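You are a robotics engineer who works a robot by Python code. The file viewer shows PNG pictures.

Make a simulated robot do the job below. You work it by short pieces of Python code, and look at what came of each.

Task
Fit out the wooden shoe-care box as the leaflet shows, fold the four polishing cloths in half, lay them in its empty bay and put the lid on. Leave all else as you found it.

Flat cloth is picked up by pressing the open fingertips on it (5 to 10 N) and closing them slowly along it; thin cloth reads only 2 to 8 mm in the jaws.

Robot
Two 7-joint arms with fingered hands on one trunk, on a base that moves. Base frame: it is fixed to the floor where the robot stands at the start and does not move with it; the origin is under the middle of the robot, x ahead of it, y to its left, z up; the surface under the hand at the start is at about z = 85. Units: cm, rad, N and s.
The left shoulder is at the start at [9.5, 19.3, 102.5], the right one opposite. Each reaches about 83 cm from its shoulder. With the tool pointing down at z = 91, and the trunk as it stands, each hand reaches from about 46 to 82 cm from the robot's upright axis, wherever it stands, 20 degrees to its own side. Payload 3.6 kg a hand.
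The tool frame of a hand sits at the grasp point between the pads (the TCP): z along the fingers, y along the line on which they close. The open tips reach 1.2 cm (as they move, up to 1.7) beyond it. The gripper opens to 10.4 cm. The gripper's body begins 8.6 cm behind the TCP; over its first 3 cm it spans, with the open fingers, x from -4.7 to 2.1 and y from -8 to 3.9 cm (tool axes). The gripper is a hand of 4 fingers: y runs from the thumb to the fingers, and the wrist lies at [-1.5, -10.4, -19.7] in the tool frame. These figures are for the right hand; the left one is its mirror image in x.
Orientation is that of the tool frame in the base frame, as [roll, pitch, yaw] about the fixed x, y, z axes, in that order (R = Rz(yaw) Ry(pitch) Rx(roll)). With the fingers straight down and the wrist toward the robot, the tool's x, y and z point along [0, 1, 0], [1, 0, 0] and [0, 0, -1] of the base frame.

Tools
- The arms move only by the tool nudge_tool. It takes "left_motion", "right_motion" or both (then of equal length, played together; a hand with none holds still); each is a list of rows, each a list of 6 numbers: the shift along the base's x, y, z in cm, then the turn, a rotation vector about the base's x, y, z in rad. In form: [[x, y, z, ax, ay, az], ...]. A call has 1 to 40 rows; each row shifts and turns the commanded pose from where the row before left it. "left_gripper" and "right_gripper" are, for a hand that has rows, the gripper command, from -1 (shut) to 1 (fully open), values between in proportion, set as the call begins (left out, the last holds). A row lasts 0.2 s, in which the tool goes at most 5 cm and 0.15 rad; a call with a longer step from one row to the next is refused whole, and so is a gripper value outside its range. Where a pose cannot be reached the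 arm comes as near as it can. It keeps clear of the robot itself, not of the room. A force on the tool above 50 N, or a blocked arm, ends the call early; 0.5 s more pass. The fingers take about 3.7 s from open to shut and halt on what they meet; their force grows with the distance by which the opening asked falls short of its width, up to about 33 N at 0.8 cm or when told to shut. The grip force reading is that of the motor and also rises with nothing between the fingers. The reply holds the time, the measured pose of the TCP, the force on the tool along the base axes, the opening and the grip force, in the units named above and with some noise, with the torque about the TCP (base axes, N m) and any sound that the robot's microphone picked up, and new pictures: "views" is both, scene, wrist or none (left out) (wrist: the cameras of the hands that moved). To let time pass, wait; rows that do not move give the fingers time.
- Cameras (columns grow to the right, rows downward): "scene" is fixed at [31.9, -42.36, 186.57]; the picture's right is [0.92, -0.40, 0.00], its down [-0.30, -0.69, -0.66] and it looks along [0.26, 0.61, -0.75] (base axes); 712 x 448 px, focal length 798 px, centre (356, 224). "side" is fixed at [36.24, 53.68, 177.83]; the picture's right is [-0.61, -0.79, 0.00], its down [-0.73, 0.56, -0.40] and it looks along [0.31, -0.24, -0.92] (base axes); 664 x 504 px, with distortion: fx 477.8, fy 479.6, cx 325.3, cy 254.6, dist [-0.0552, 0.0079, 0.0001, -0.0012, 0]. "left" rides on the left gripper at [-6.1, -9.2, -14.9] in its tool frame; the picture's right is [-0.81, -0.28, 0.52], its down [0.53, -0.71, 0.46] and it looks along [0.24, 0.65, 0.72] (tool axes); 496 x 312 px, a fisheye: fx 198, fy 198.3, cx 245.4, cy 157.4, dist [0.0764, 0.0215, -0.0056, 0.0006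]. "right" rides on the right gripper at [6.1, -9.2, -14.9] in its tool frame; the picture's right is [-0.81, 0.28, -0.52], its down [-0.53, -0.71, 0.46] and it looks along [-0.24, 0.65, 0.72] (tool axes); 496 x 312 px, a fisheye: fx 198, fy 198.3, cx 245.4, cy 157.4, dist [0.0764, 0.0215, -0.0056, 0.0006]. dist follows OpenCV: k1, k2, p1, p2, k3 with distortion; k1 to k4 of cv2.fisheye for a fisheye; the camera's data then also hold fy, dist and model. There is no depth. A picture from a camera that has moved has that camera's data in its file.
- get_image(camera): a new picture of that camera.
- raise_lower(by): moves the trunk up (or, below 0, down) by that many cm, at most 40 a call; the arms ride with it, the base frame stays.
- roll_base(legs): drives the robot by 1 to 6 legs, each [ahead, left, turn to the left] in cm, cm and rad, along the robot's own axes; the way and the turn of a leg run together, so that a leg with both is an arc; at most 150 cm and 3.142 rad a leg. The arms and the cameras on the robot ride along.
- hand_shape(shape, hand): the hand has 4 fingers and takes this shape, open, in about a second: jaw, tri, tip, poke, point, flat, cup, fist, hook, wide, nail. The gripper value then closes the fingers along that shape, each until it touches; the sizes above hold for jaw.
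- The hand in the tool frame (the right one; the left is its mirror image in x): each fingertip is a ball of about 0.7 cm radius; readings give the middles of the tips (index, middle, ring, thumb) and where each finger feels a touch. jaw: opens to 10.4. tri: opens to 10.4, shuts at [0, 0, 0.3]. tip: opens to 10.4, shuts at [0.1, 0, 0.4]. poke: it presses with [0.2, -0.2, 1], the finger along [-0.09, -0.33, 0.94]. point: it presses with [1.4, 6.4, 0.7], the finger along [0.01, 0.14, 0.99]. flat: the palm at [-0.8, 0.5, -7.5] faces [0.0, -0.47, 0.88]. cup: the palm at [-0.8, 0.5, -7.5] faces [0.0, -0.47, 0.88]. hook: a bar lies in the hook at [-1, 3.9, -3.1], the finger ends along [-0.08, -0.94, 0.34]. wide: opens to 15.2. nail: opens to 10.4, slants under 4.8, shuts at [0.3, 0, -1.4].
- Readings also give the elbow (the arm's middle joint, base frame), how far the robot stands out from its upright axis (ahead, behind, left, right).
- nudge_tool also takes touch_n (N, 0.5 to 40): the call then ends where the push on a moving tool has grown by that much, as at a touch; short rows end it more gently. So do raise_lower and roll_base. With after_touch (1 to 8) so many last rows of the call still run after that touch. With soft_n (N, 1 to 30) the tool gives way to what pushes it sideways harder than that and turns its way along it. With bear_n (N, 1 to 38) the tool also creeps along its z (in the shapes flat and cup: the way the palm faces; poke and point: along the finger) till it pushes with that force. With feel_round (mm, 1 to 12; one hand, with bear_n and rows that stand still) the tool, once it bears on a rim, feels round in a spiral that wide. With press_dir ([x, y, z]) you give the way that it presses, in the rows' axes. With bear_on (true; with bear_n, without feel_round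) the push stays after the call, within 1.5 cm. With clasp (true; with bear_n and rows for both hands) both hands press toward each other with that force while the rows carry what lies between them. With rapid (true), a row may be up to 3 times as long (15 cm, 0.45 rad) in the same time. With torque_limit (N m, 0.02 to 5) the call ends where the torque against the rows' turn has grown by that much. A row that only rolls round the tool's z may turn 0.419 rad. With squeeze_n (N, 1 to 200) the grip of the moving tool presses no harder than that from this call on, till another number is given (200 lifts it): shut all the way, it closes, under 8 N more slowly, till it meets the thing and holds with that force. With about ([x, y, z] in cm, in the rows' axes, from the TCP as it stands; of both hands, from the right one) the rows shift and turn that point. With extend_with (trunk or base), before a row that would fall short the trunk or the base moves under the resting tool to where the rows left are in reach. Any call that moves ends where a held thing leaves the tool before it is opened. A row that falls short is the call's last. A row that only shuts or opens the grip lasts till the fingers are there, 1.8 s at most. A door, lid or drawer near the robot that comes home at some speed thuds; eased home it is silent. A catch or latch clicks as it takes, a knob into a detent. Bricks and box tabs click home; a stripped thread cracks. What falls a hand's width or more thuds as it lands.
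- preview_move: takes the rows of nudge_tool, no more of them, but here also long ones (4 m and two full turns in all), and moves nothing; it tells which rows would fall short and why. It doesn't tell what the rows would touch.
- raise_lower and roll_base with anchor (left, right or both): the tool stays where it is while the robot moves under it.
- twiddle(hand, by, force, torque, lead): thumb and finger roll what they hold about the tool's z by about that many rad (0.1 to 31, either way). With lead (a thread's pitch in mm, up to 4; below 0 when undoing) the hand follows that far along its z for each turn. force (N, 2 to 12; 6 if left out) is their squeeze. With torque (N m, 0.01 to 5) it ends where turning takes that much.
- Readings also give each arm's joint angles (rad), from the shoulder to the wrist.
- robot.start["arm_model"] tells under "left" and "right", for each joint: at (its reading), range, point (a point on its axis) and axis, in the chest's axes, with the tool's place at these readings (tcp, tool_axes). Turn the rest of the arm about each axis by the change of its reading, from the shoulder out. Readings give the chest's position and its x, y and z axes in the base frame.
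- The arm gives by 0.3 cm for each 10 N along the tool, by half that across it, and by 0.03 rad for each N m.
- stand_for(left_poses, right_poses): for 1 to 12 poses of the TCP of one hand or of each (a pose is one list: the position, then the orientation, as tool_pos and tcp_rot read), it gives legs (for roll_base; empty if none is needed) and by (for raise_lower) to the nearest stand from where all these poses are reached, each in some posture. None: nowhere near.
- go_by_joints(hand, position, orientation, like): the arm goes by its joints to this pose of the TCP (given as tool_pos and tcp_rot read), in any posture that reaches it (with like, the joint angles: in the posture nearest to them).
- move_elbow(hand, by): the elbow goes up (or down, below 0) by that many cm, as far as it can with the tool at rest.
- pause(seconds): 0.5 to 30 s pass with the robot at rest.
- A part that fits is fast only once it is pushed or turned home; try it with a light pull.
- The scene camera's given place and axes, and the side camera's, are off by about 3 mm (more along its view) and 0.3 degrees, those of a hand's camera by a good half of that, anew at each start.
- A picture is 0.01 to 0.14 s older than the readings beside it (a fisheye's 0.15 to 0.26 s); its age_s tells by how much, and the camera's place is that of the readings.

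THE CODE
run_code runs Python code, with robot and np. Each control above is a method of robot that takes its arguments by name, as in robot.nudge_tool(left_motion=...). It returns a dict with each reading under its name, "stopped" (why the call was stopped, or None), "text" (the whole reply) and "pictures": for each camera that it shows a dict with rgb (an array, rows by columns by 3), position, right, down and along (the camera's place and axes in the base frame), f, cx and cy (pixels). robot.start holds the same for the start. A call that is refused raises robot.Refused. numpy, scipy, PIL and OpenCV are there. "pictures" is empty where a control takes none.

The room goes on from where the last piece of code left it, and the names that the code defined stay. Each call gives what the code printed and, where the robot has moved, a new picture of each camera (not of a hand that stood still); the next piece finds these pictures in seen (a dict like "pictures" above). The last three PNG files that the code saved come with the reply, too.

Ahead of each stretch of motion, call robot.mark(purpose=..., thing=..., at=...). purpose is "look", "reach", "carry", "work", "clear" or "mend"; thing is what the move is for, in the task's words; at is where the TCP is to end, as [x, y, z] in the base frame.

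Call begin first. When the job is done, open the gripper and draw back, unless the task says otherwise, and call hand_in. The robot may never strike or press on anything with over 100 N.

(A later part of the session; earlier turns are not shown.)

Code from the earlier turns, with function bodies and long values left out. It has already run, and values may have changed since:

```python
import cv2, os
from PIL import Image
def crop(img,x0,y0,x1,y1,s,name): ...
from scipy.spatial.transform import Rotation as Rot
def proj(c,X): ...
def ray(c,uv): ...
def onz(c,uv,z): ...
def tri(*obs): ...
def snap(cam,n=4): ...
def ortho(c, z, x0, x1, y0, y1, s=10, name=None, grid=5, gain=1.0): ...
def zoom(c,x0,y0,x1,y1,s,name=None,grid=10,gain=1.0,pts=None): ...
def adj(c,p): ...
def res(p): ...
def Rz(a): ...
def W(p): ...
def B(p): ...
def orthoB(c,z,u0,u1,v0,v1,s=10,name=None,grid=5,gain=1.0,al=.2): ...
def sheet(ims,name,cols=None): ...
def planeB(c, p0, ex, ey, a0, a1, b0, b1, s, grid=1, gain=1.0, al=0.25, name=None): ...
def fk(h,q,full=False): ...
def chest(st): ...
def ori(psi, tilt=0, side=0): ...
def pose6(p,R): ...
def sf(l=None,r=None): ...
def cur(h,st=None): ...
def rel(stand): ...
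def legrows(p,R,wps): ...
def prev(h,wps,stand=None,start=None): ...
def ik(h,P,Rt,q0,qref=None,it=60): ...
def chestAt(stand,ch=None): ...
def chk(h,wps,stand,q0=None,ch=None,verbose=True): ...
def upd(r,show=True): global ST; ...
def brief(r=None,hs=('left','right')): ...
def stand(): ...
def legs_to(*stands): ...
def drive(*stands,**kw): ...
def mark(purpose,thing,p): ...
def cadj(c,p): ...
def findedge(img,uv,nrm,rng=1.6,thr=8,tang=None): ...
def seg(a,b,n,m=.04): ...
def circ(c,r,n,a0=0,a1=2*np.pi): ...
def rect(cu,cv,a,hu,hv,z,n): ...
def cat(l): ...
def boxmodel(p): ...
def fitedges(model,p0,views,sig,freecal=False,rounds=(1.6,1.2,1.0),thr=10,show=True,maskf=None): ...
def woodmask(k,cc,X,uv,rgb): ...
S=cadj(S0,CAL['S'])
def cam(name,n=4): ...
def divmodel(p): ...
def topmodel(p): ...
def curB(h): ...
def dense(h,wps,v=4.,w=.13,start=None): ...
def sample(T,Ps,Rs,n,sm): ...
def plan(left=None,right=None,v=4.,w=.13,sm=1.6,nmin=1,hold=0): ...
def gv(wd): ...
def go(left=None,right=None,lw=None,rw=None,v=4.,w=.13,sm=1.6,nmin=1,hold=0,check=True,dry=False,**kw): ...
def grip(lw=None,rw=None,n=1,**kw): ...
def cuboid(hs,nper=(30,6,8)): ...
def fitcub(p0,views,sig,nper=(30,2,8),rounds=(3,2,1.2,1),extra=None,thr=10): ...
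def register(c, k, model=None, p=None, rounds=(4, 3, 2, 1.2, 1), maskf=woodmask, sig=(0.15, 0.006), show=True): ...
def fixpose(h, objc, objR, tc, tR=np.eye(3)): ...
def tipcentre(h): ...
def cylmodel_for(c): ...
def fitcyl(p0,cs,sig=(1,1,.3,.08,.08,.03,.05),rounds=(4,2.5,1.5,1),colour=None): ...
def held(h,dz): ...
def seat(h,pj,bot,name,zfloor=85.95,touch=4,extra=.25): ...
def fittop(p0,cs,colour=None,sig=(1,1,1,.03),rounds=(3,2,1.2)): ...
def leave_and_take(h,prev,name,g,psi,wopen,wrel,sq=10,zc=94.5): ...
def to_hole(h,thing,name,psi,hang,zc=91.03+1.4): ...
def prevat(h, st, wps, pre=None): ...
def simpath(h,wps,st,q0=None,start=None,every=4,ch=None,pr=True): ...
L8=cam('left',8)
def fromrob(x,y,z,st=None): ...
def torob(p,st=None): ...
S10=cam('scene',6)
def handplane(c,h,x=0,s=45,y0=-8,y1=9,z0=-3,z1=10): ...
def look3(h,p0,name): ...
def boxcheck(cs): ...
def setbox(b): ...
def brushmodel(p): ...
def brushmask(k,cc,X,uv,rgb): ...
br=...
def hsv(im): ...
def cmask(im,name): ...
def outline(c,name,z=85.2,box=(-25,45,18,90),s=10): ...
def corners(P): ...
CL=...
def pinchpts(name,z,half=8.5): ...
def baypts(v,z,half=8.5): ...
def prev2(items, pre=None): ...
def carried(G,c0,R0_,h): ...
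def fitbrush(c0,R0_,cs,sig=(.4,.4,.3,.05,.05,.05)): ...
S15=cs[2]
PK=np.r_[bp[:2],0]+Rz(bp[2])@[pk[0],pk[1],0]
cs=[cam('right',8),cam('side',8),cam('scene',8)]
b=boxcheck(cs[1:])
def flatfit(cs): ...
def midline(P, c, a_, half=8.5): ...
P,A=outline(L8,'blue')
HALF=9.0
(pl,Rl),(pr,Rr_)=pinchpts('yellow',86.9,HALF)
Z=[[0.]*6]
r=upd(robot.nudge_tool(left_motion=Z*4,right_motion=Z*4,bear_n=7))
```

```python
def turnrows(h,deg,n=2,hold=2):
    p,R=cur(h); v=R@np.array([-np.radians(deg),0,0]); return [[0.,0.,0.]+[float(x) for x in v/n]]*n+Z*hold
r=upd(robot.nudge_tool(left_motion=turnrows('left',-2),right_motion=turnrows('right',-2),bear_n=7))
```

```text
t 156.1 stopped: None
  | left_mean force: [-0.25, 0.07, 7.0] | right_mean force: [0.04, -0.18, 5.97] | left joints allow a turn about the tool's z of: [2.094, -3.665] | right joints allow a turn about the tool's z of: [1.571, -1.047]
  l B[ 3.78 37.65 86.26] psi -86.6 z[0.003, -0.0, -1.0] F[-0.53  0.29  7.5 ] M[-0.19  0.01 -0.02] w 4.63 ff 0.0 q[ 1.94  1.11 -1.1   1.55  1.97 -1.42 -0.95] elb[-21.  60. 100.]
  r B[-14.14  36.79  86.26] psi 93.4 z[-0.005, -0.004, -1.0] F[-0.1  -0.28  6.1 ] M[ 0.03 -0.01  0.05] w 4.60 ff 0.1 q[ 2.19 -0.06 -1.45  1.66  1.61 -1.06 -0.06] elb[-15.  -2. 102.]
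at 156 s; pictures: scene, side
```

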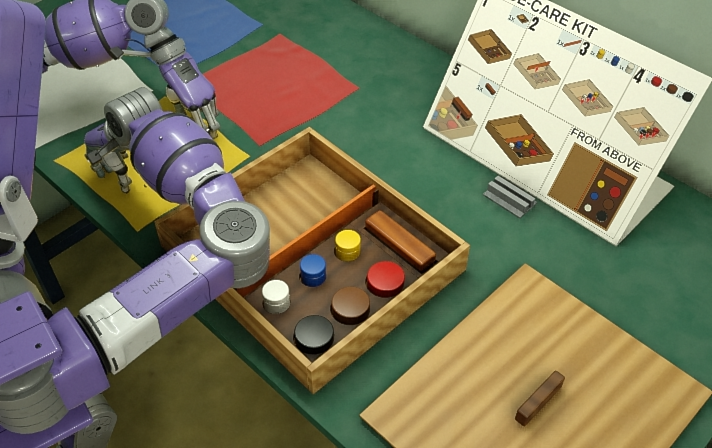

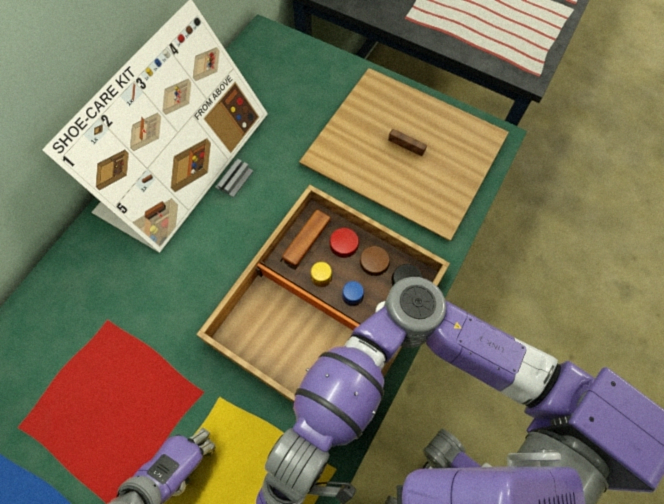

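```python
mark('work','yellow polishing cloth',curB('right')[0])
r=upd(robot.nudge_tool(left_motion=turnrows('left',.6,1,9),right_motion=Z*10,left_gripper=-1,right_gripper=-1,bear_n=7,squeeze_n=20)); print(r['left_fingertips'],r['right_fingertips'])
cs=[cam('left',4),cam('right',4),cam('scene',4)]
sheet([zoom(cs[0],190,0,496,312,2.6),zoom(cs[1],110,70,400,312,2.6)],'a.png'); zoom(cs[2],30,60,270,250,4.5,'b.png')
```

```text
t 158.2 stopped: stopped in row 9 (right hand): the held thing left the tool; the commanded pose is now the measured one
  | left_mean force: [-0.28, 0.18, 7.1] | right_mean force: [-0.27, 1.37, 6.19] | left joints allow a turn about the tool's z of: [2.094, -3.665] | right joints allow a turn about the tool's z of: [1.571, -1.047] | stopped in row 9 (right hand): the held thing left the tool; the commanded pose is now the measured one
  l B[ 3.81 37.61 86.31] psi -86.6 z[0.002, -0.003, -1.0] F[0.29 0.22 0.2 ] M[-0.01  0.03 -0.01] w 1.79 ff 19.9 q[ 1.94  1.11 -1.1   1.55  1.98 -1.42 -0.95] elb[-21.  60. 100.]
  r B[-14.12  36.79  86.21] psi 93.2 z[-0.005, -0.006, -1.0] F[ 0.02 -0.85  5.9 ] M[ 0.01 -0.03 -0.01] w 0.91 ff 0.0 q[ 2.19 -0.06 -1.45  1.66  1.6  -1.06 -0.06] elb[-15.  -2. 102.]
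[[-0.78, 1.35, 0.06], [0.97, 0.02, -0.02], [2.51, -0.72, -5.87], [-0.29, 0.12, -0.51]] [[0.86, 0.66, 0.36], [-0.91, 1.4, 0.25], [-2.47, -0.78, -5.51], [0.0, -1.12, 0.2]]
at 159 s; pictures: scene, right, left, side, a.png, b.png
```

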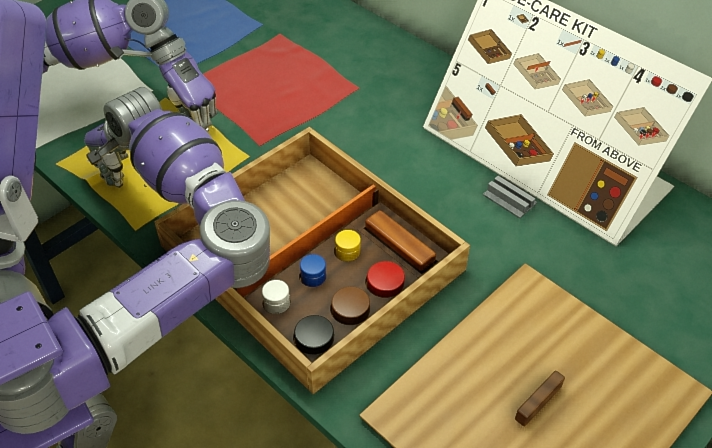

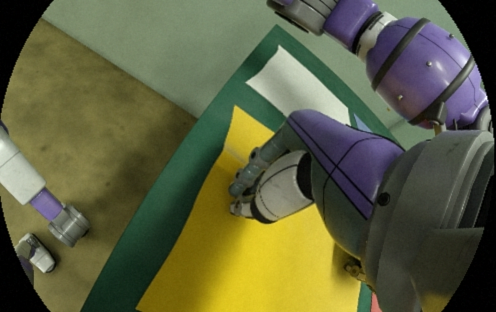

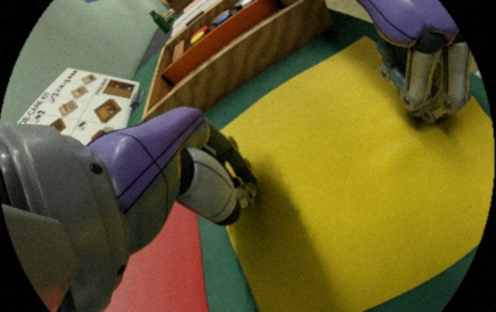

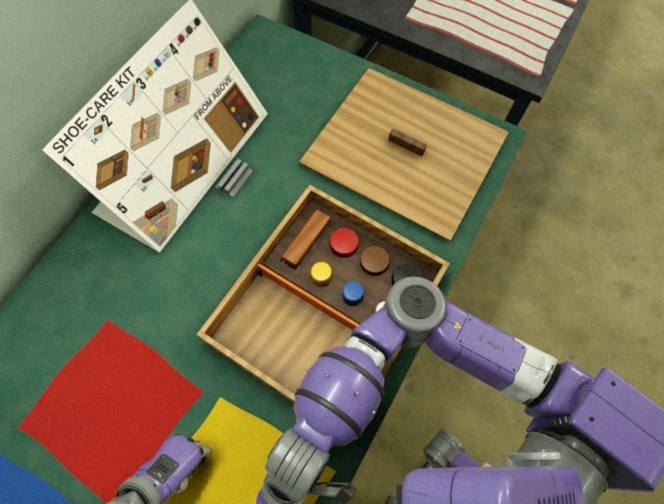

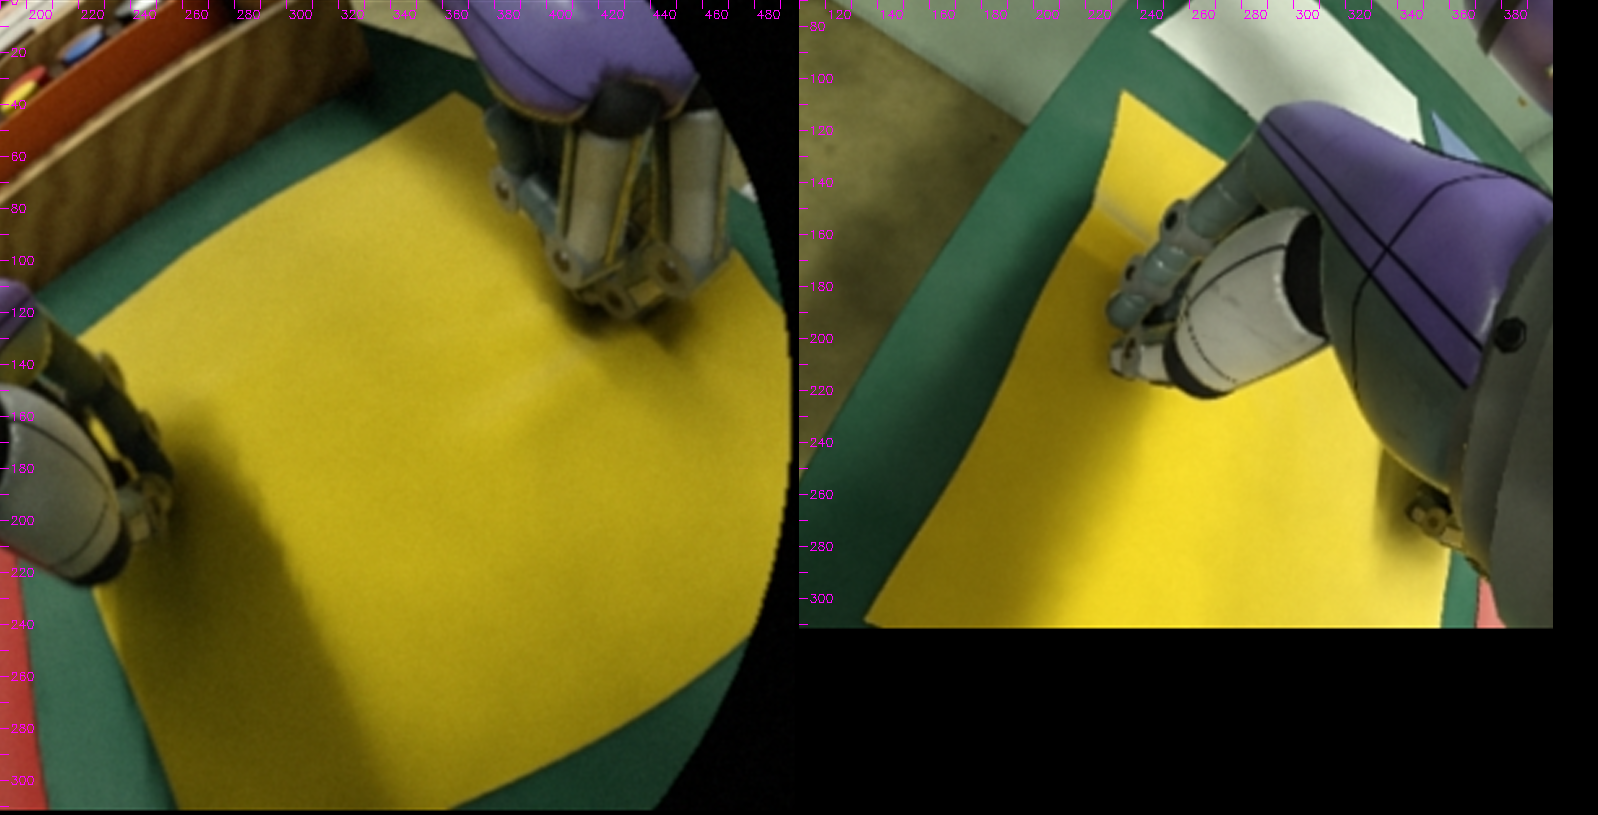

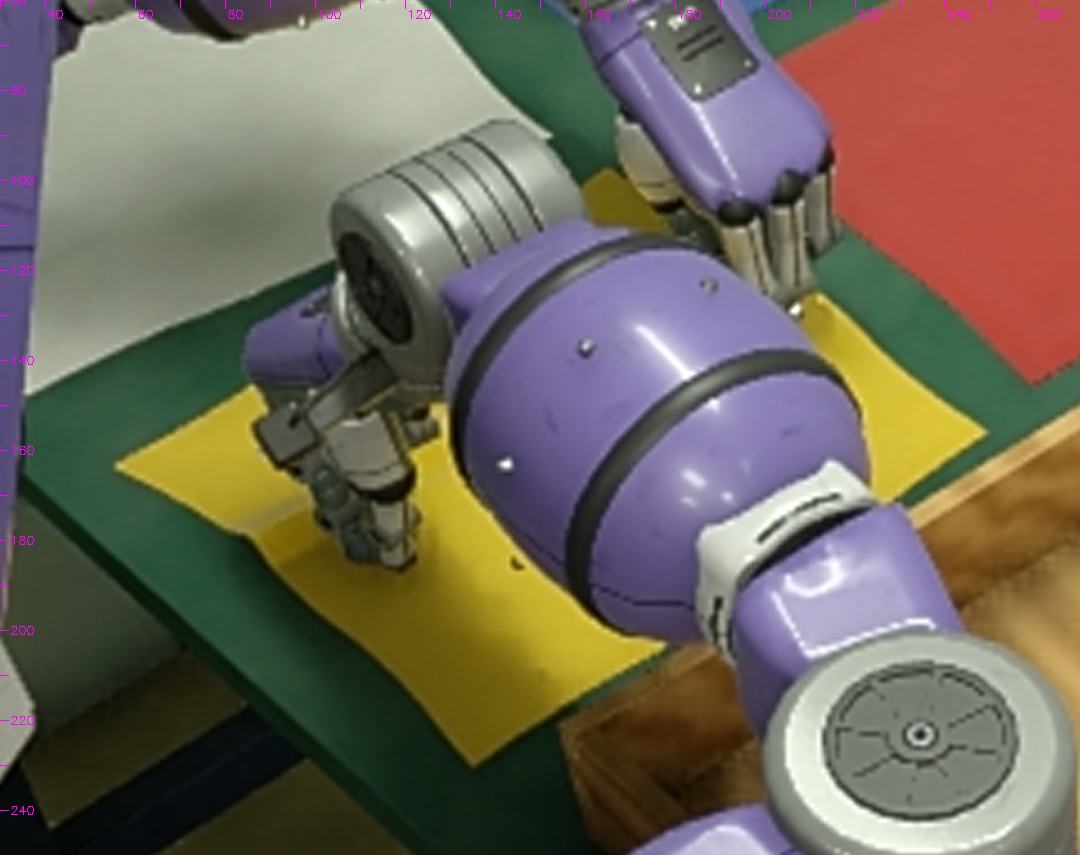

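```python
cs.append(cam('side',4))
P0,_=outline(S15,'yellow')
ims=[]
for c in cs[:3]+[S15]:
    im=orthoB(c,85.2,-23,11,20,54,20,grid=2,al=.12)
    for q in P0[::6]: cv2.circle(im,(int((54-q[1])*20),int((11-q[0])*20)),1,(255,0,0),-1)
    ims.append(im)
sheet(ims,'a.png',2)
im=orthoB(S15,85.2,-22,40,22,82,18,grid=0).astype(float); g=im.sum(2); hp=g-cv2.GaussianBlur(g,(0,0),25); hp=cv2.GaussianBlur(hp,(0,0),2)
Image.fromarray(np.clip(128+hp*9,0,255).astype(np.uint8)).save('b.png')
```

```text
at 159 s; pictures: a.png, b.png
```

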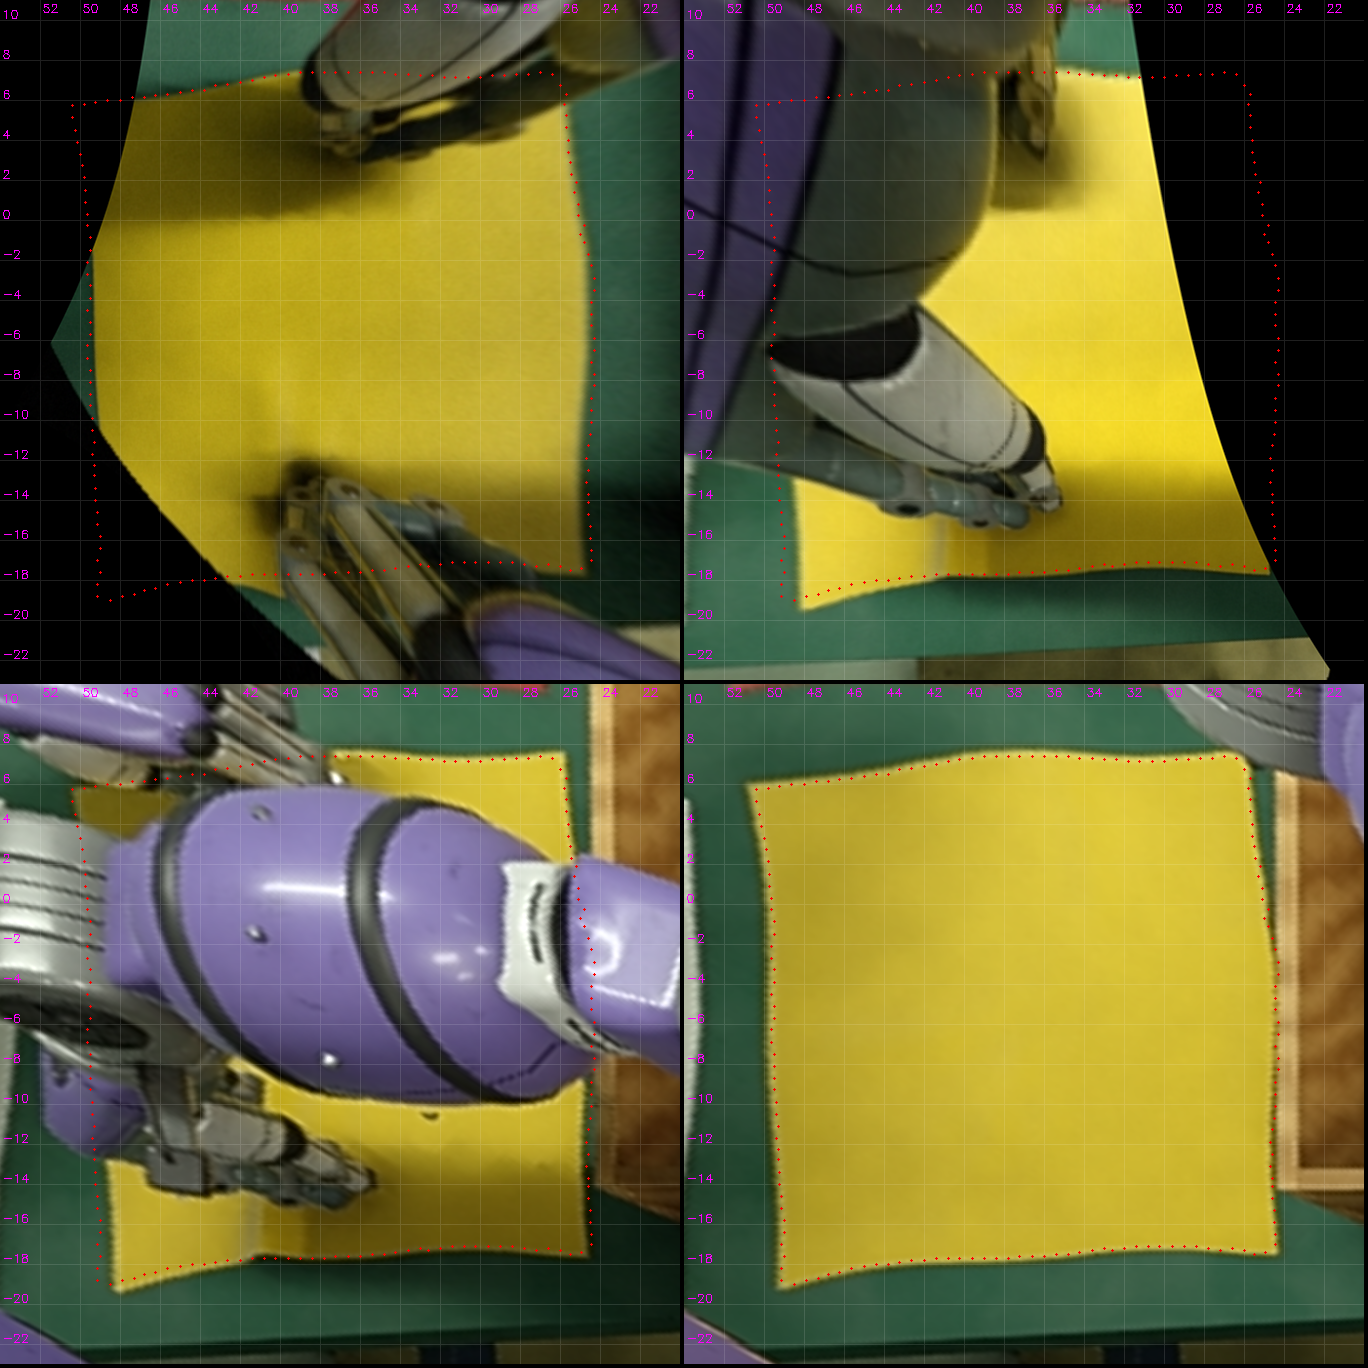

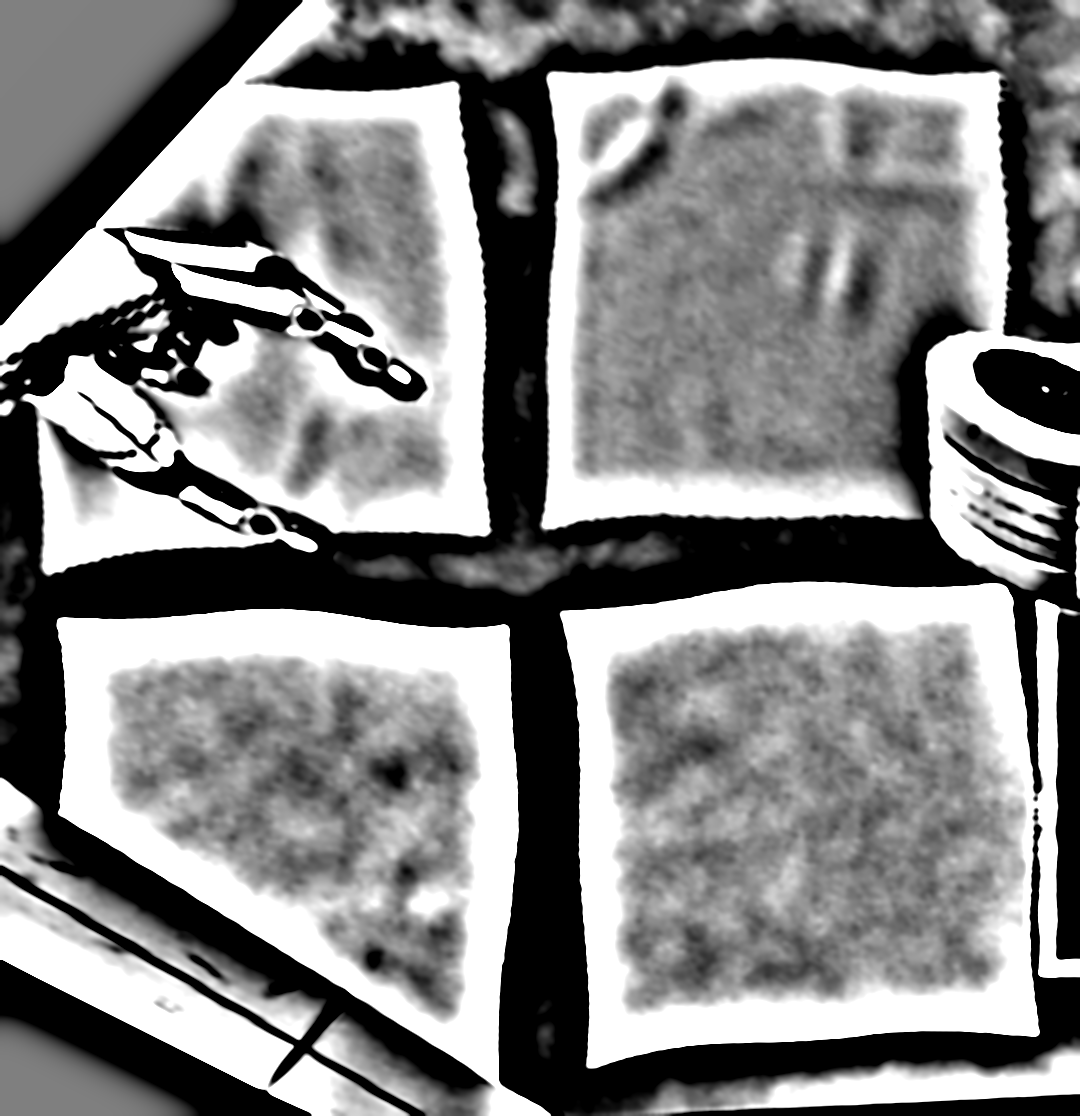

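```python
def pinchpts(name,z,half=9.,tl=(0.1,-.2)):
    c,a_=CL[name]; d=Rz(np.radians(a_))@[1,0,0]; c=np.r_[c,z]
    return (c+half*d,ori(a_-90,tl[0])),(c-half*d,ori(a_+90,tl[1]))
(pl,Rl),(pr,Rr_)=pinchpts('yellow',89.5)
mark('mend','yellow polishing cloth',pr-[0,0,3.2])
go(left=[(pl,Rl)],right=[(pr,Rr_)],v=2,sm=1)
upd(robot.hand_shape(shape='jaw',hand='left'),False);upd(robot.hand_shape(shape='jaw',hand='right'),False)
(pl,Rl),(pr,Rr_)=pinchpts('yellow',86.7)
go(left=[(pl,Rl)],right=[(pr,Rr_)],v=1.5,sm=1,lw=9,rw=9)
r=upd(robot.nudge_tool(left_motion=Z*4,right_motion=Z*4,bear_n=7)); print(r['left_fingertips'],r['right_fingertips'])
```

```text
t 159.8 stopped: None
  | left joints allow a turn about the tool's z of: [2.094, -3.84] | right joints allow a turn about the tool's z of: [1.745, -0.873]
  l B[ 3.84 37.79 89.52] psi -86.6 z[0.0, -0.006, -1.0] F[ 0.   0.  -0.1] M[-0.01  0.    0.  ] w 0.00 ff 2.5 q[ 2.    1.1  -1.08  1.53  1.99 -1.49 -0.92] elb[-21.  60. 101.]
  r B[-14.15  36.62  89.26] psi 93.2 z[0.0, -0.006, -1.0] F[ 0.5  -0.07  0.  ] M[0.02 0.07 0.04] w 0.00 ff 5.7 q[ 2.33 -0.05 -1.49  1.66  1.74 -0.99 -0.07] elb[-15.  -2. 107.]
t 163.6 stopped: None
  | left joints allow a turn about the tool's z of: [2.094, -3.665] | right joints allow a turn about the tool's z of: [1.571, -1.047]
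  l B[ 3.87 37.78 86.7 ] psi -86.6 z[0.0, -0.006, -1.0] F[-0.5   0.07  0.4 ] M[ 0.02 -0.07  0.04] w 8.87 ff 0.0 q[ 1.94  1.11 -1.08  1.54  1.98 -1.43 -0.95] elb[-21.  60. 100.]
  r B[-14.09  36.68  86.69] psi 93.8 z[-0.002, -0.006, -1.0] F[ 0.28 -0.1   0.4 ] M[-0.01  0.03  0.03] w 8.89 ff 0.1 q[ 2.29 -0.05 -1.53  1.66  1.7  -0.96 -0.08] elb[-15.  -2. 105.]
t 164.9 stopped: None
  | left_mean force: [-0.16, 0.31, 3.56] | right_mean force: [0.39, -0.23, 3.29] | left joints allow a turn about the tool's z of: [2.094, -3.665] | right joints allow a turn about the tool's z of: [1.571, -1.047]
  l B[ 3.85 37.69 86.2 ] psi -86.4 z[0.006, -0.01, -1.0] F[0.04 0.41 8.  ] M[-0.08 -0.05  0.04] w 8.97 ff 0.1 q[ 1.92  1.11 -1.08  1.55  1.98 -1.41 -0.96] elb[-21.  60. 100.]
  r B[-14.13  36.7   86.19] psi 93.6 z[0.003, 0.007, -1.0] F[ 0.63 -0.33  5.3 ] M[ 0.18 -0.04  0.  ] w 8.89 ff 0.1 q[ 2.27 -0.04 -1.53  1.67  1.68 -0.95 -0.07] elb[-15.  -3. 105.]
[[-0.62, 5.22, 0.35], [1.08, 5.15, 0.4], [2.64, 5.27, 0.01], [-0.02, -5.26, 0.29]] [[0.65, 5.25, 0.4], [-1.13, 5.17, 0.4], [-2.71, 5.29, 0.0], [-0.03, -5.25, 0.34]]
at 165 s; pictures: scene, right, left, side
```

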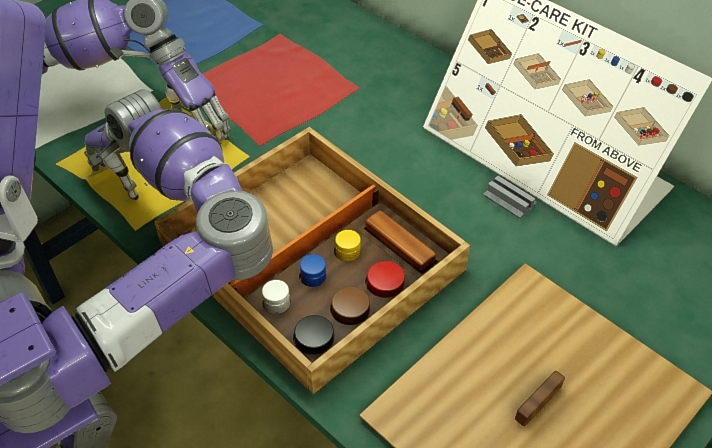

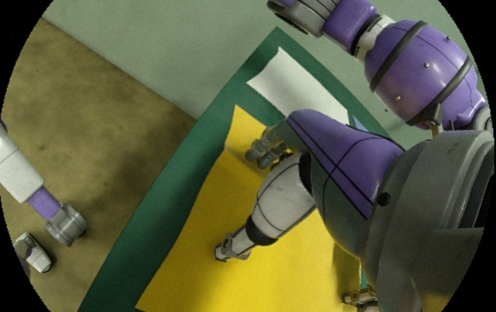

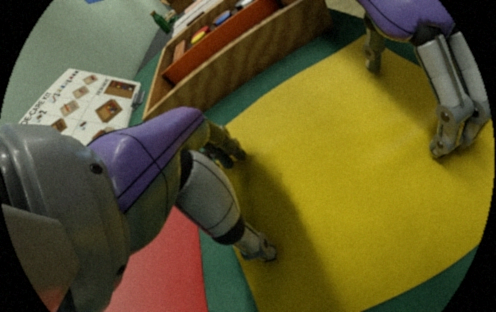

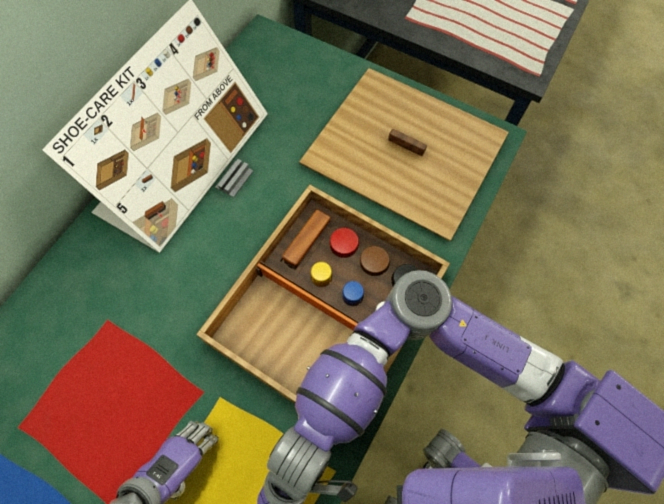

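```python
mark('work','yellow polishing cloth',curB('right')[0])
r=upd(robot.nudge_tool(left_motion=Z*8,right_motion=turnrows('right',.4,1,7),left_gripper=gv(5.5),right_gripper=gv(5.5),bear_n=7,squeeze_n=7)); print(r['left_fingertips'],r['right_fingertips'])
def clothviews():
    cs=[cam('left',4),cam('right',4),cam('scene',4),cam('side',4)]
    sheet([zoom(cs[0],190,0,496,312,2.6),zoom(cs[1],110,70,400,312,2.6)],'a.png'); return cs
cs=clothviews(); zoom(cs[2],30,60,270,250,4.5,'b.png')
```

```text
t 167.0 stopped: None
  | left_mean force: [-0.21, 0.23, 7.37] | right_mean force: [0.67, -1.36, 7.41] | left joints allow a turn about the tool's z of: [2.094, -3.665] | right joints allow a turn about the tool's z of: [1.571, -1.047]
  l B[ 3.85 37.73 86.26] psi -86.6 z[0.003, -0.005, -1.0] F[-0.41  0.04  6.9 ] M[ 0.06 -0.01 -0.03] w 4.99 ff 3.0 q[ 1.93  1.11 -1.08  1.55  1.97 -1.42 -0.96] elb[-21.  60. 100.]
  r B[-14.15  36.58  86.24] psi 93.6 z[0.005, 0.002, -1.0] F[-0.13 -1.86  6.7 ] M[-0.18 -0.02  0.  ] w 4.81 ff 1.0 q[ 2.27 -0.04 -1.53  1.68  1.68 -0.95 -0.07] elb[-15.  -3. 105.]
[[-0.73, 2.41, 0.35], [1.11, 3.82, 0.43], [2.74, 2.8, 0.03], [0.01, -3.22, 0.27]] [[0.64, 2.74, 0.34], [-1.14, 3.4, 0.3], [-2.8, 2.72, 0.06], [0.07, -3.24, 0.37]]
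at 167 s; pictures: scene, right, left, side, a.png, b.png
```

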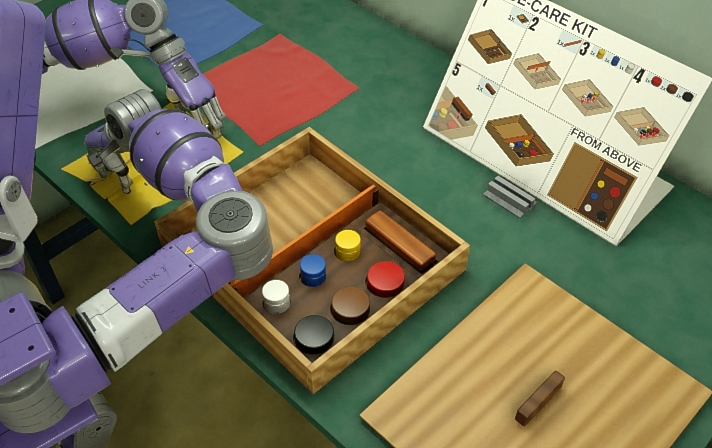

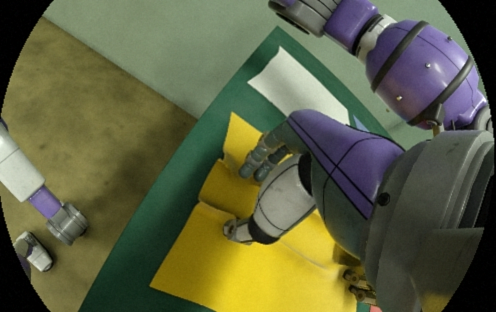

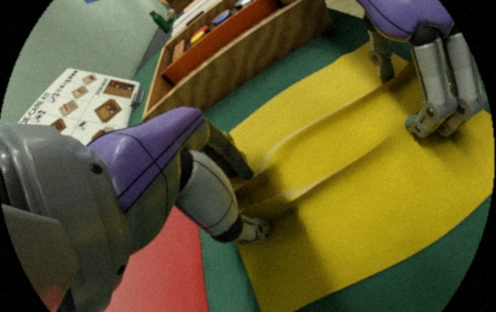

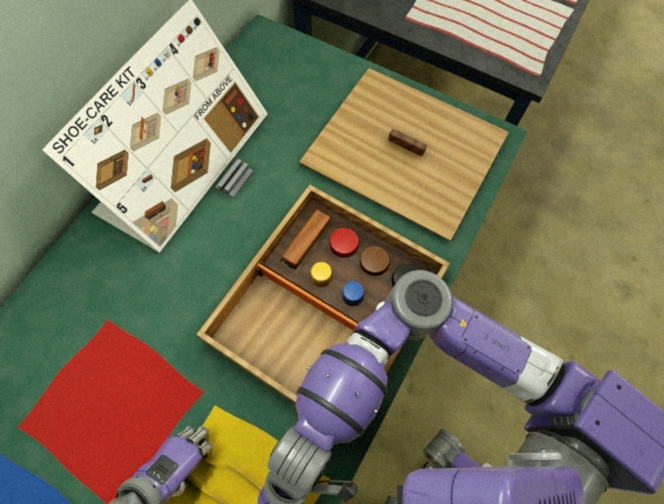

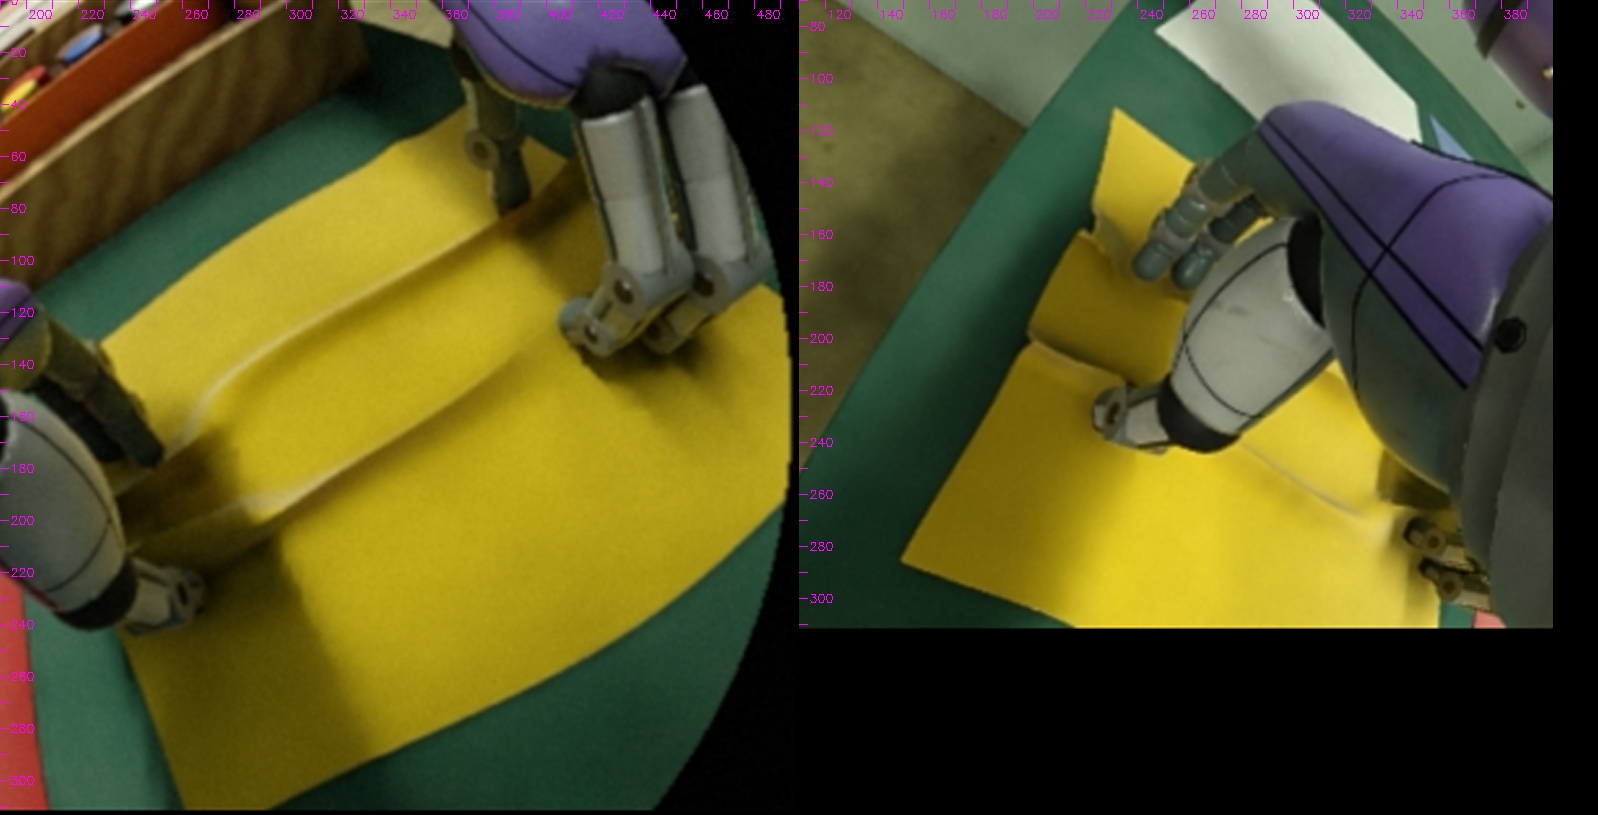

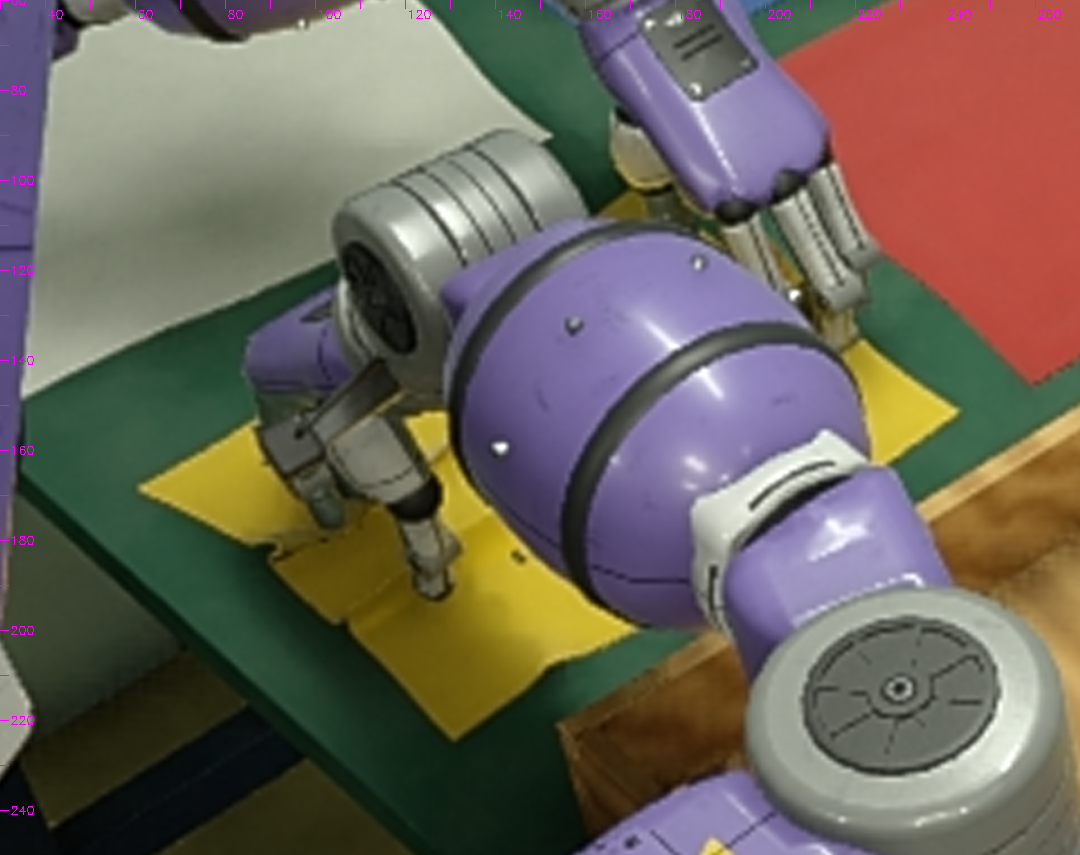

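```python
r=upd(robot.nudge_tool(left_motion=Z*12,right_motion=Z*12,left_gripper=-1,right_gripper=-1,bear_n=6,squeeze_n=7)); print(r['left_fingertips'],r['right_fingertips'])
cs=clothviews(); zoom(cs[2],30,60,270,250,4.5,'b.png')
```

```text
t 170.1 stopped: None
  | left_mean force: [0.71, -2.61, 5.7] | right_mean force: [0.12, 0.77, 5.73] | left joints allow a turn about the tool's z of: [2.094, -3.665] | right joints allow a turn about the tool's z of: [1.571, -1.047]
  l B[ 3.84 37.5  86.27] psi -86.6 z[0.01, -0.01, -1.0] F[-0.72 -4.73  6.7 ] M[-0.17 -0.1  -0.03] w 1.69 ff 7.4 q[ 1.93  1.11 -1.08  1.55  1.97 -1.41 -0.96] elb[-21.  60. 100.]
  r B[-14.16  36.85  86.19] psi 93.8 z[0.004, 0.016, -1.0] F[-0.03  3.2   7.1 ] M[0.11 0.04 0.03] w 1.79 ff 7.1 q[ 2.27 -0.04 -1.53  1.68  1.67 -0.94 -0.07] elb[-15.  -3. 105.]
[[-0.6, 0.64, 0.29], [1.14, 1.99, 0.44], [2.81, 0.92, -0.02], [-0.16, -0.95, 0.18]] [[0.64, 1.31, 0.37], [-1.12, 1.72, 0.3], [-2.7, 1.19, 0.14], [0.09, -0.8, 0.01]]
at 170 s; pictures: scene, right, left, side, a.png, b.png
```

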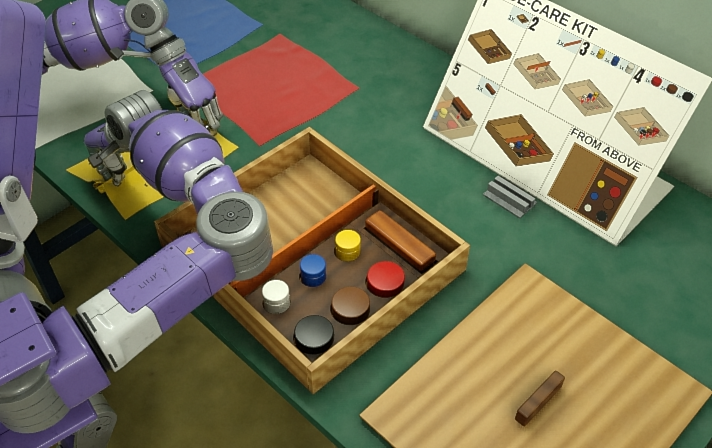

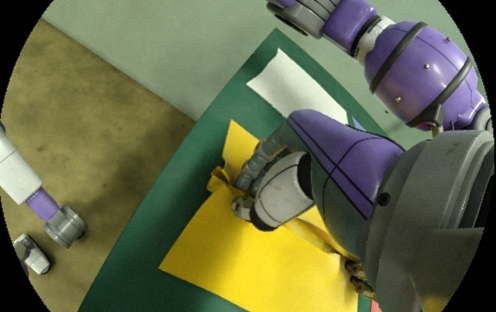

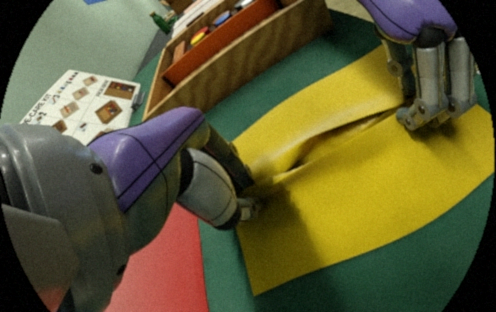

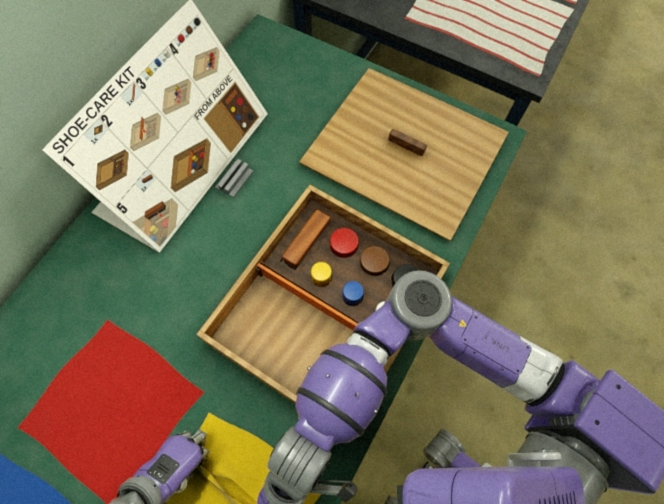

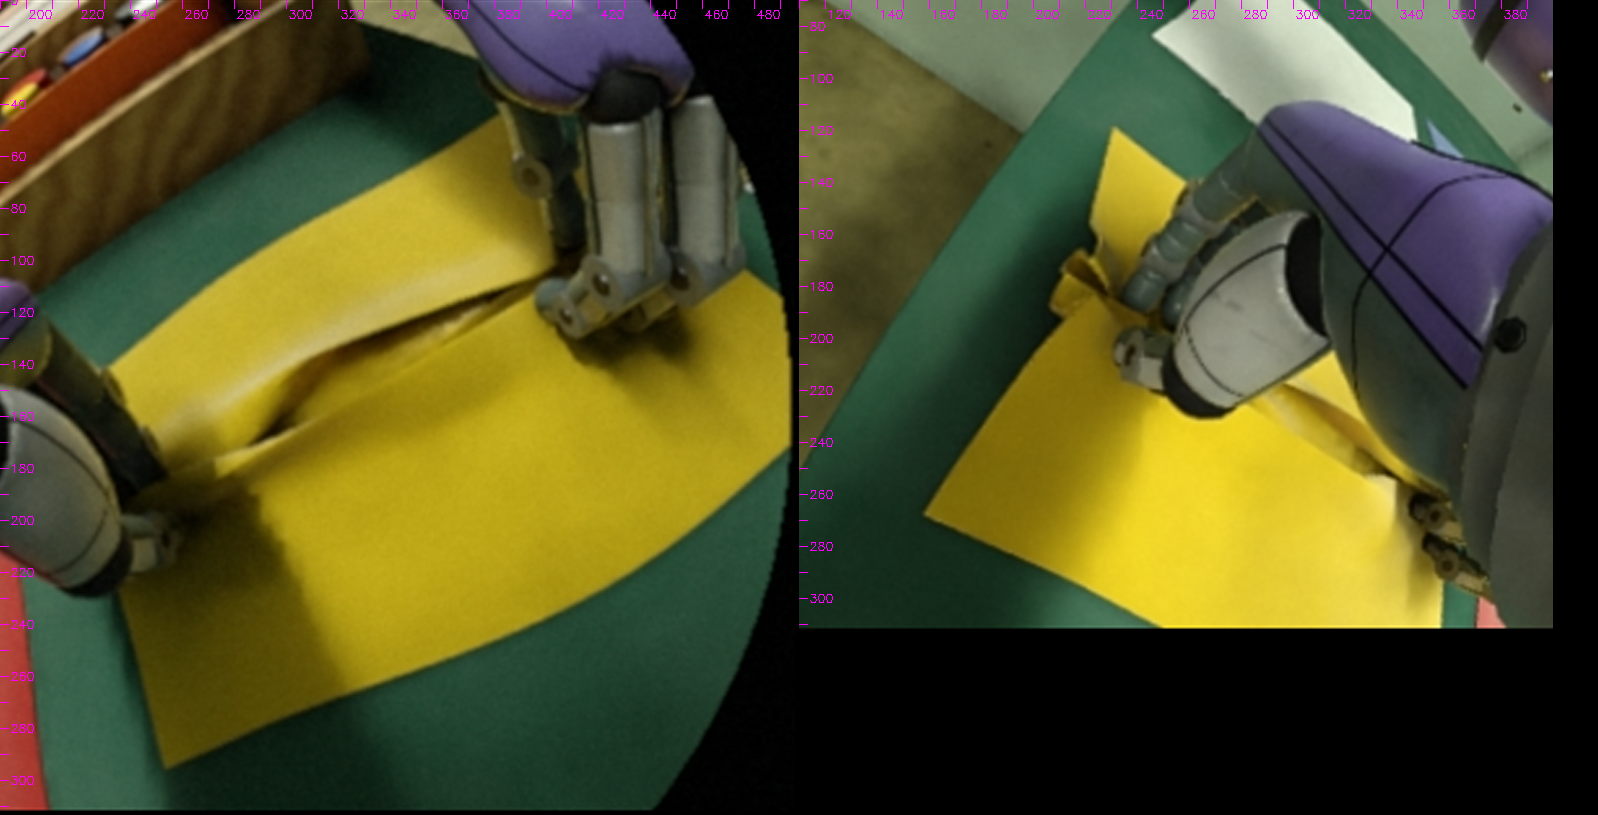

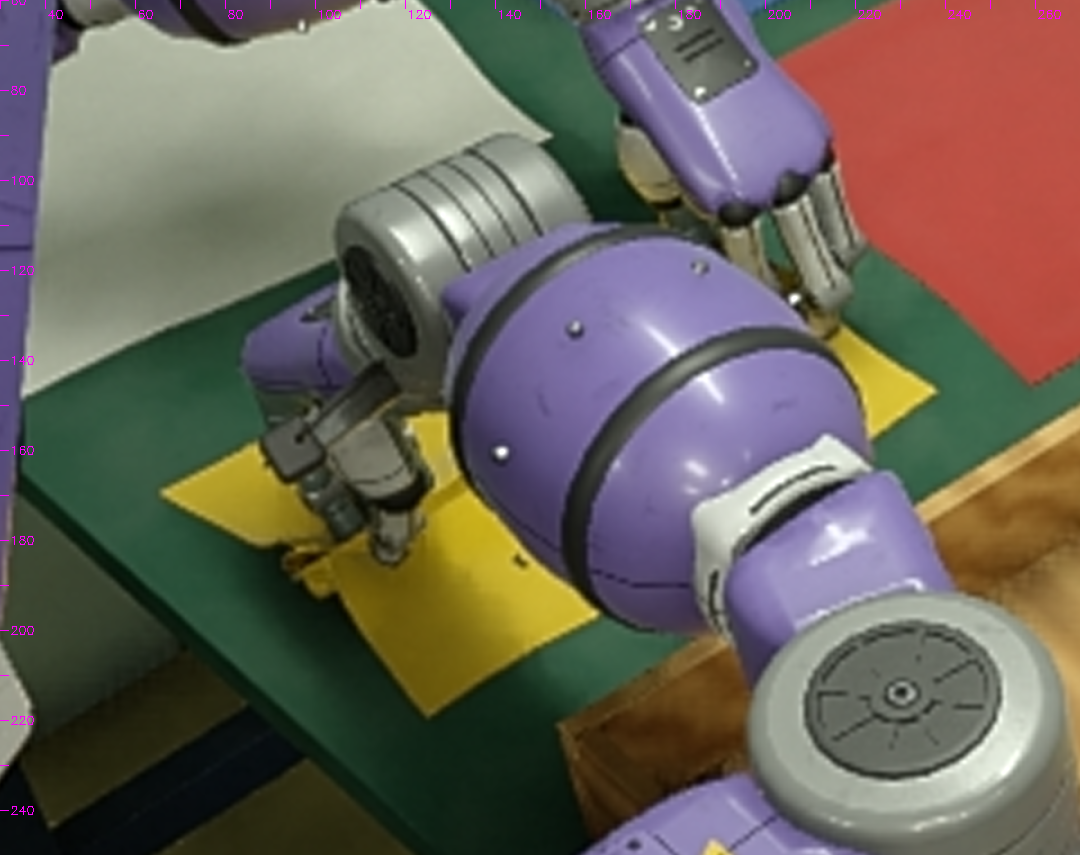

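```python
pl,Rl=curB('left');pr,Rr_=curB('right')
(ql,Rl),(qr,Rr_)=pinchpts('yellow',99.5)
mark('work','yellow polishing cloth',qr)
r=go(left=[(pl+[0,0,2],Rl,.7),(ql,Rl,2)],right=[(pr+[0,0,2],Rr_,.7),(qr,Rr_,2)],lw=0,rw=0,squeeze_n=12); print(r['left_fingertips'],r['right_fingertips'])
cs=clothviews(); zoom(cs[2],30,20,270,250,4.2,'b.png')
```

```text
t 173.0 stopped: None
  | left joints allow a turn about the tool's z of: [0.698, -3.84] | right joints allow a turn about the tool's z of: [0.698, -0.873]
  l B[ 3.88 37.96 99.03] psi -86.6 z[-0.005, 0.003, -1.0] F[-0.19 -0.25 -0.6 ] M[-0.02  0.04 -0.02] w 0.60 ff 12.3 q[ 2.2   1.   -1.01  1.4   2.   -1.71 -0.81] elb[-18.  58. 104.]
  r B[-14.12  36.46  99.14] psi 93.8 z[-0.008, -0.009, -1.0] F[0.38 0.18 0.3 ] M[-0.04 -0.01  0.01] w 0.75 ff 11.9 q[ 2.6  -0.05 -1.45  1.52  2.07 -1.05 -0.18] elb[-17.  -2. 115.]
[[-0.51, 0.63, 0.35], [1.08, 0.9, 0.22], [2.71, 0.38, 0.02], [0.04, -0.77, 0.08]] [[0.59, 0.91, 0.35], [-1.1, 0.92, 0.21], [-2.68, 0.64, 0.1], [0.16, -0.38, 0.0]]
at 174 s; pictures: scene, right, left, side, a.png, b.png
```

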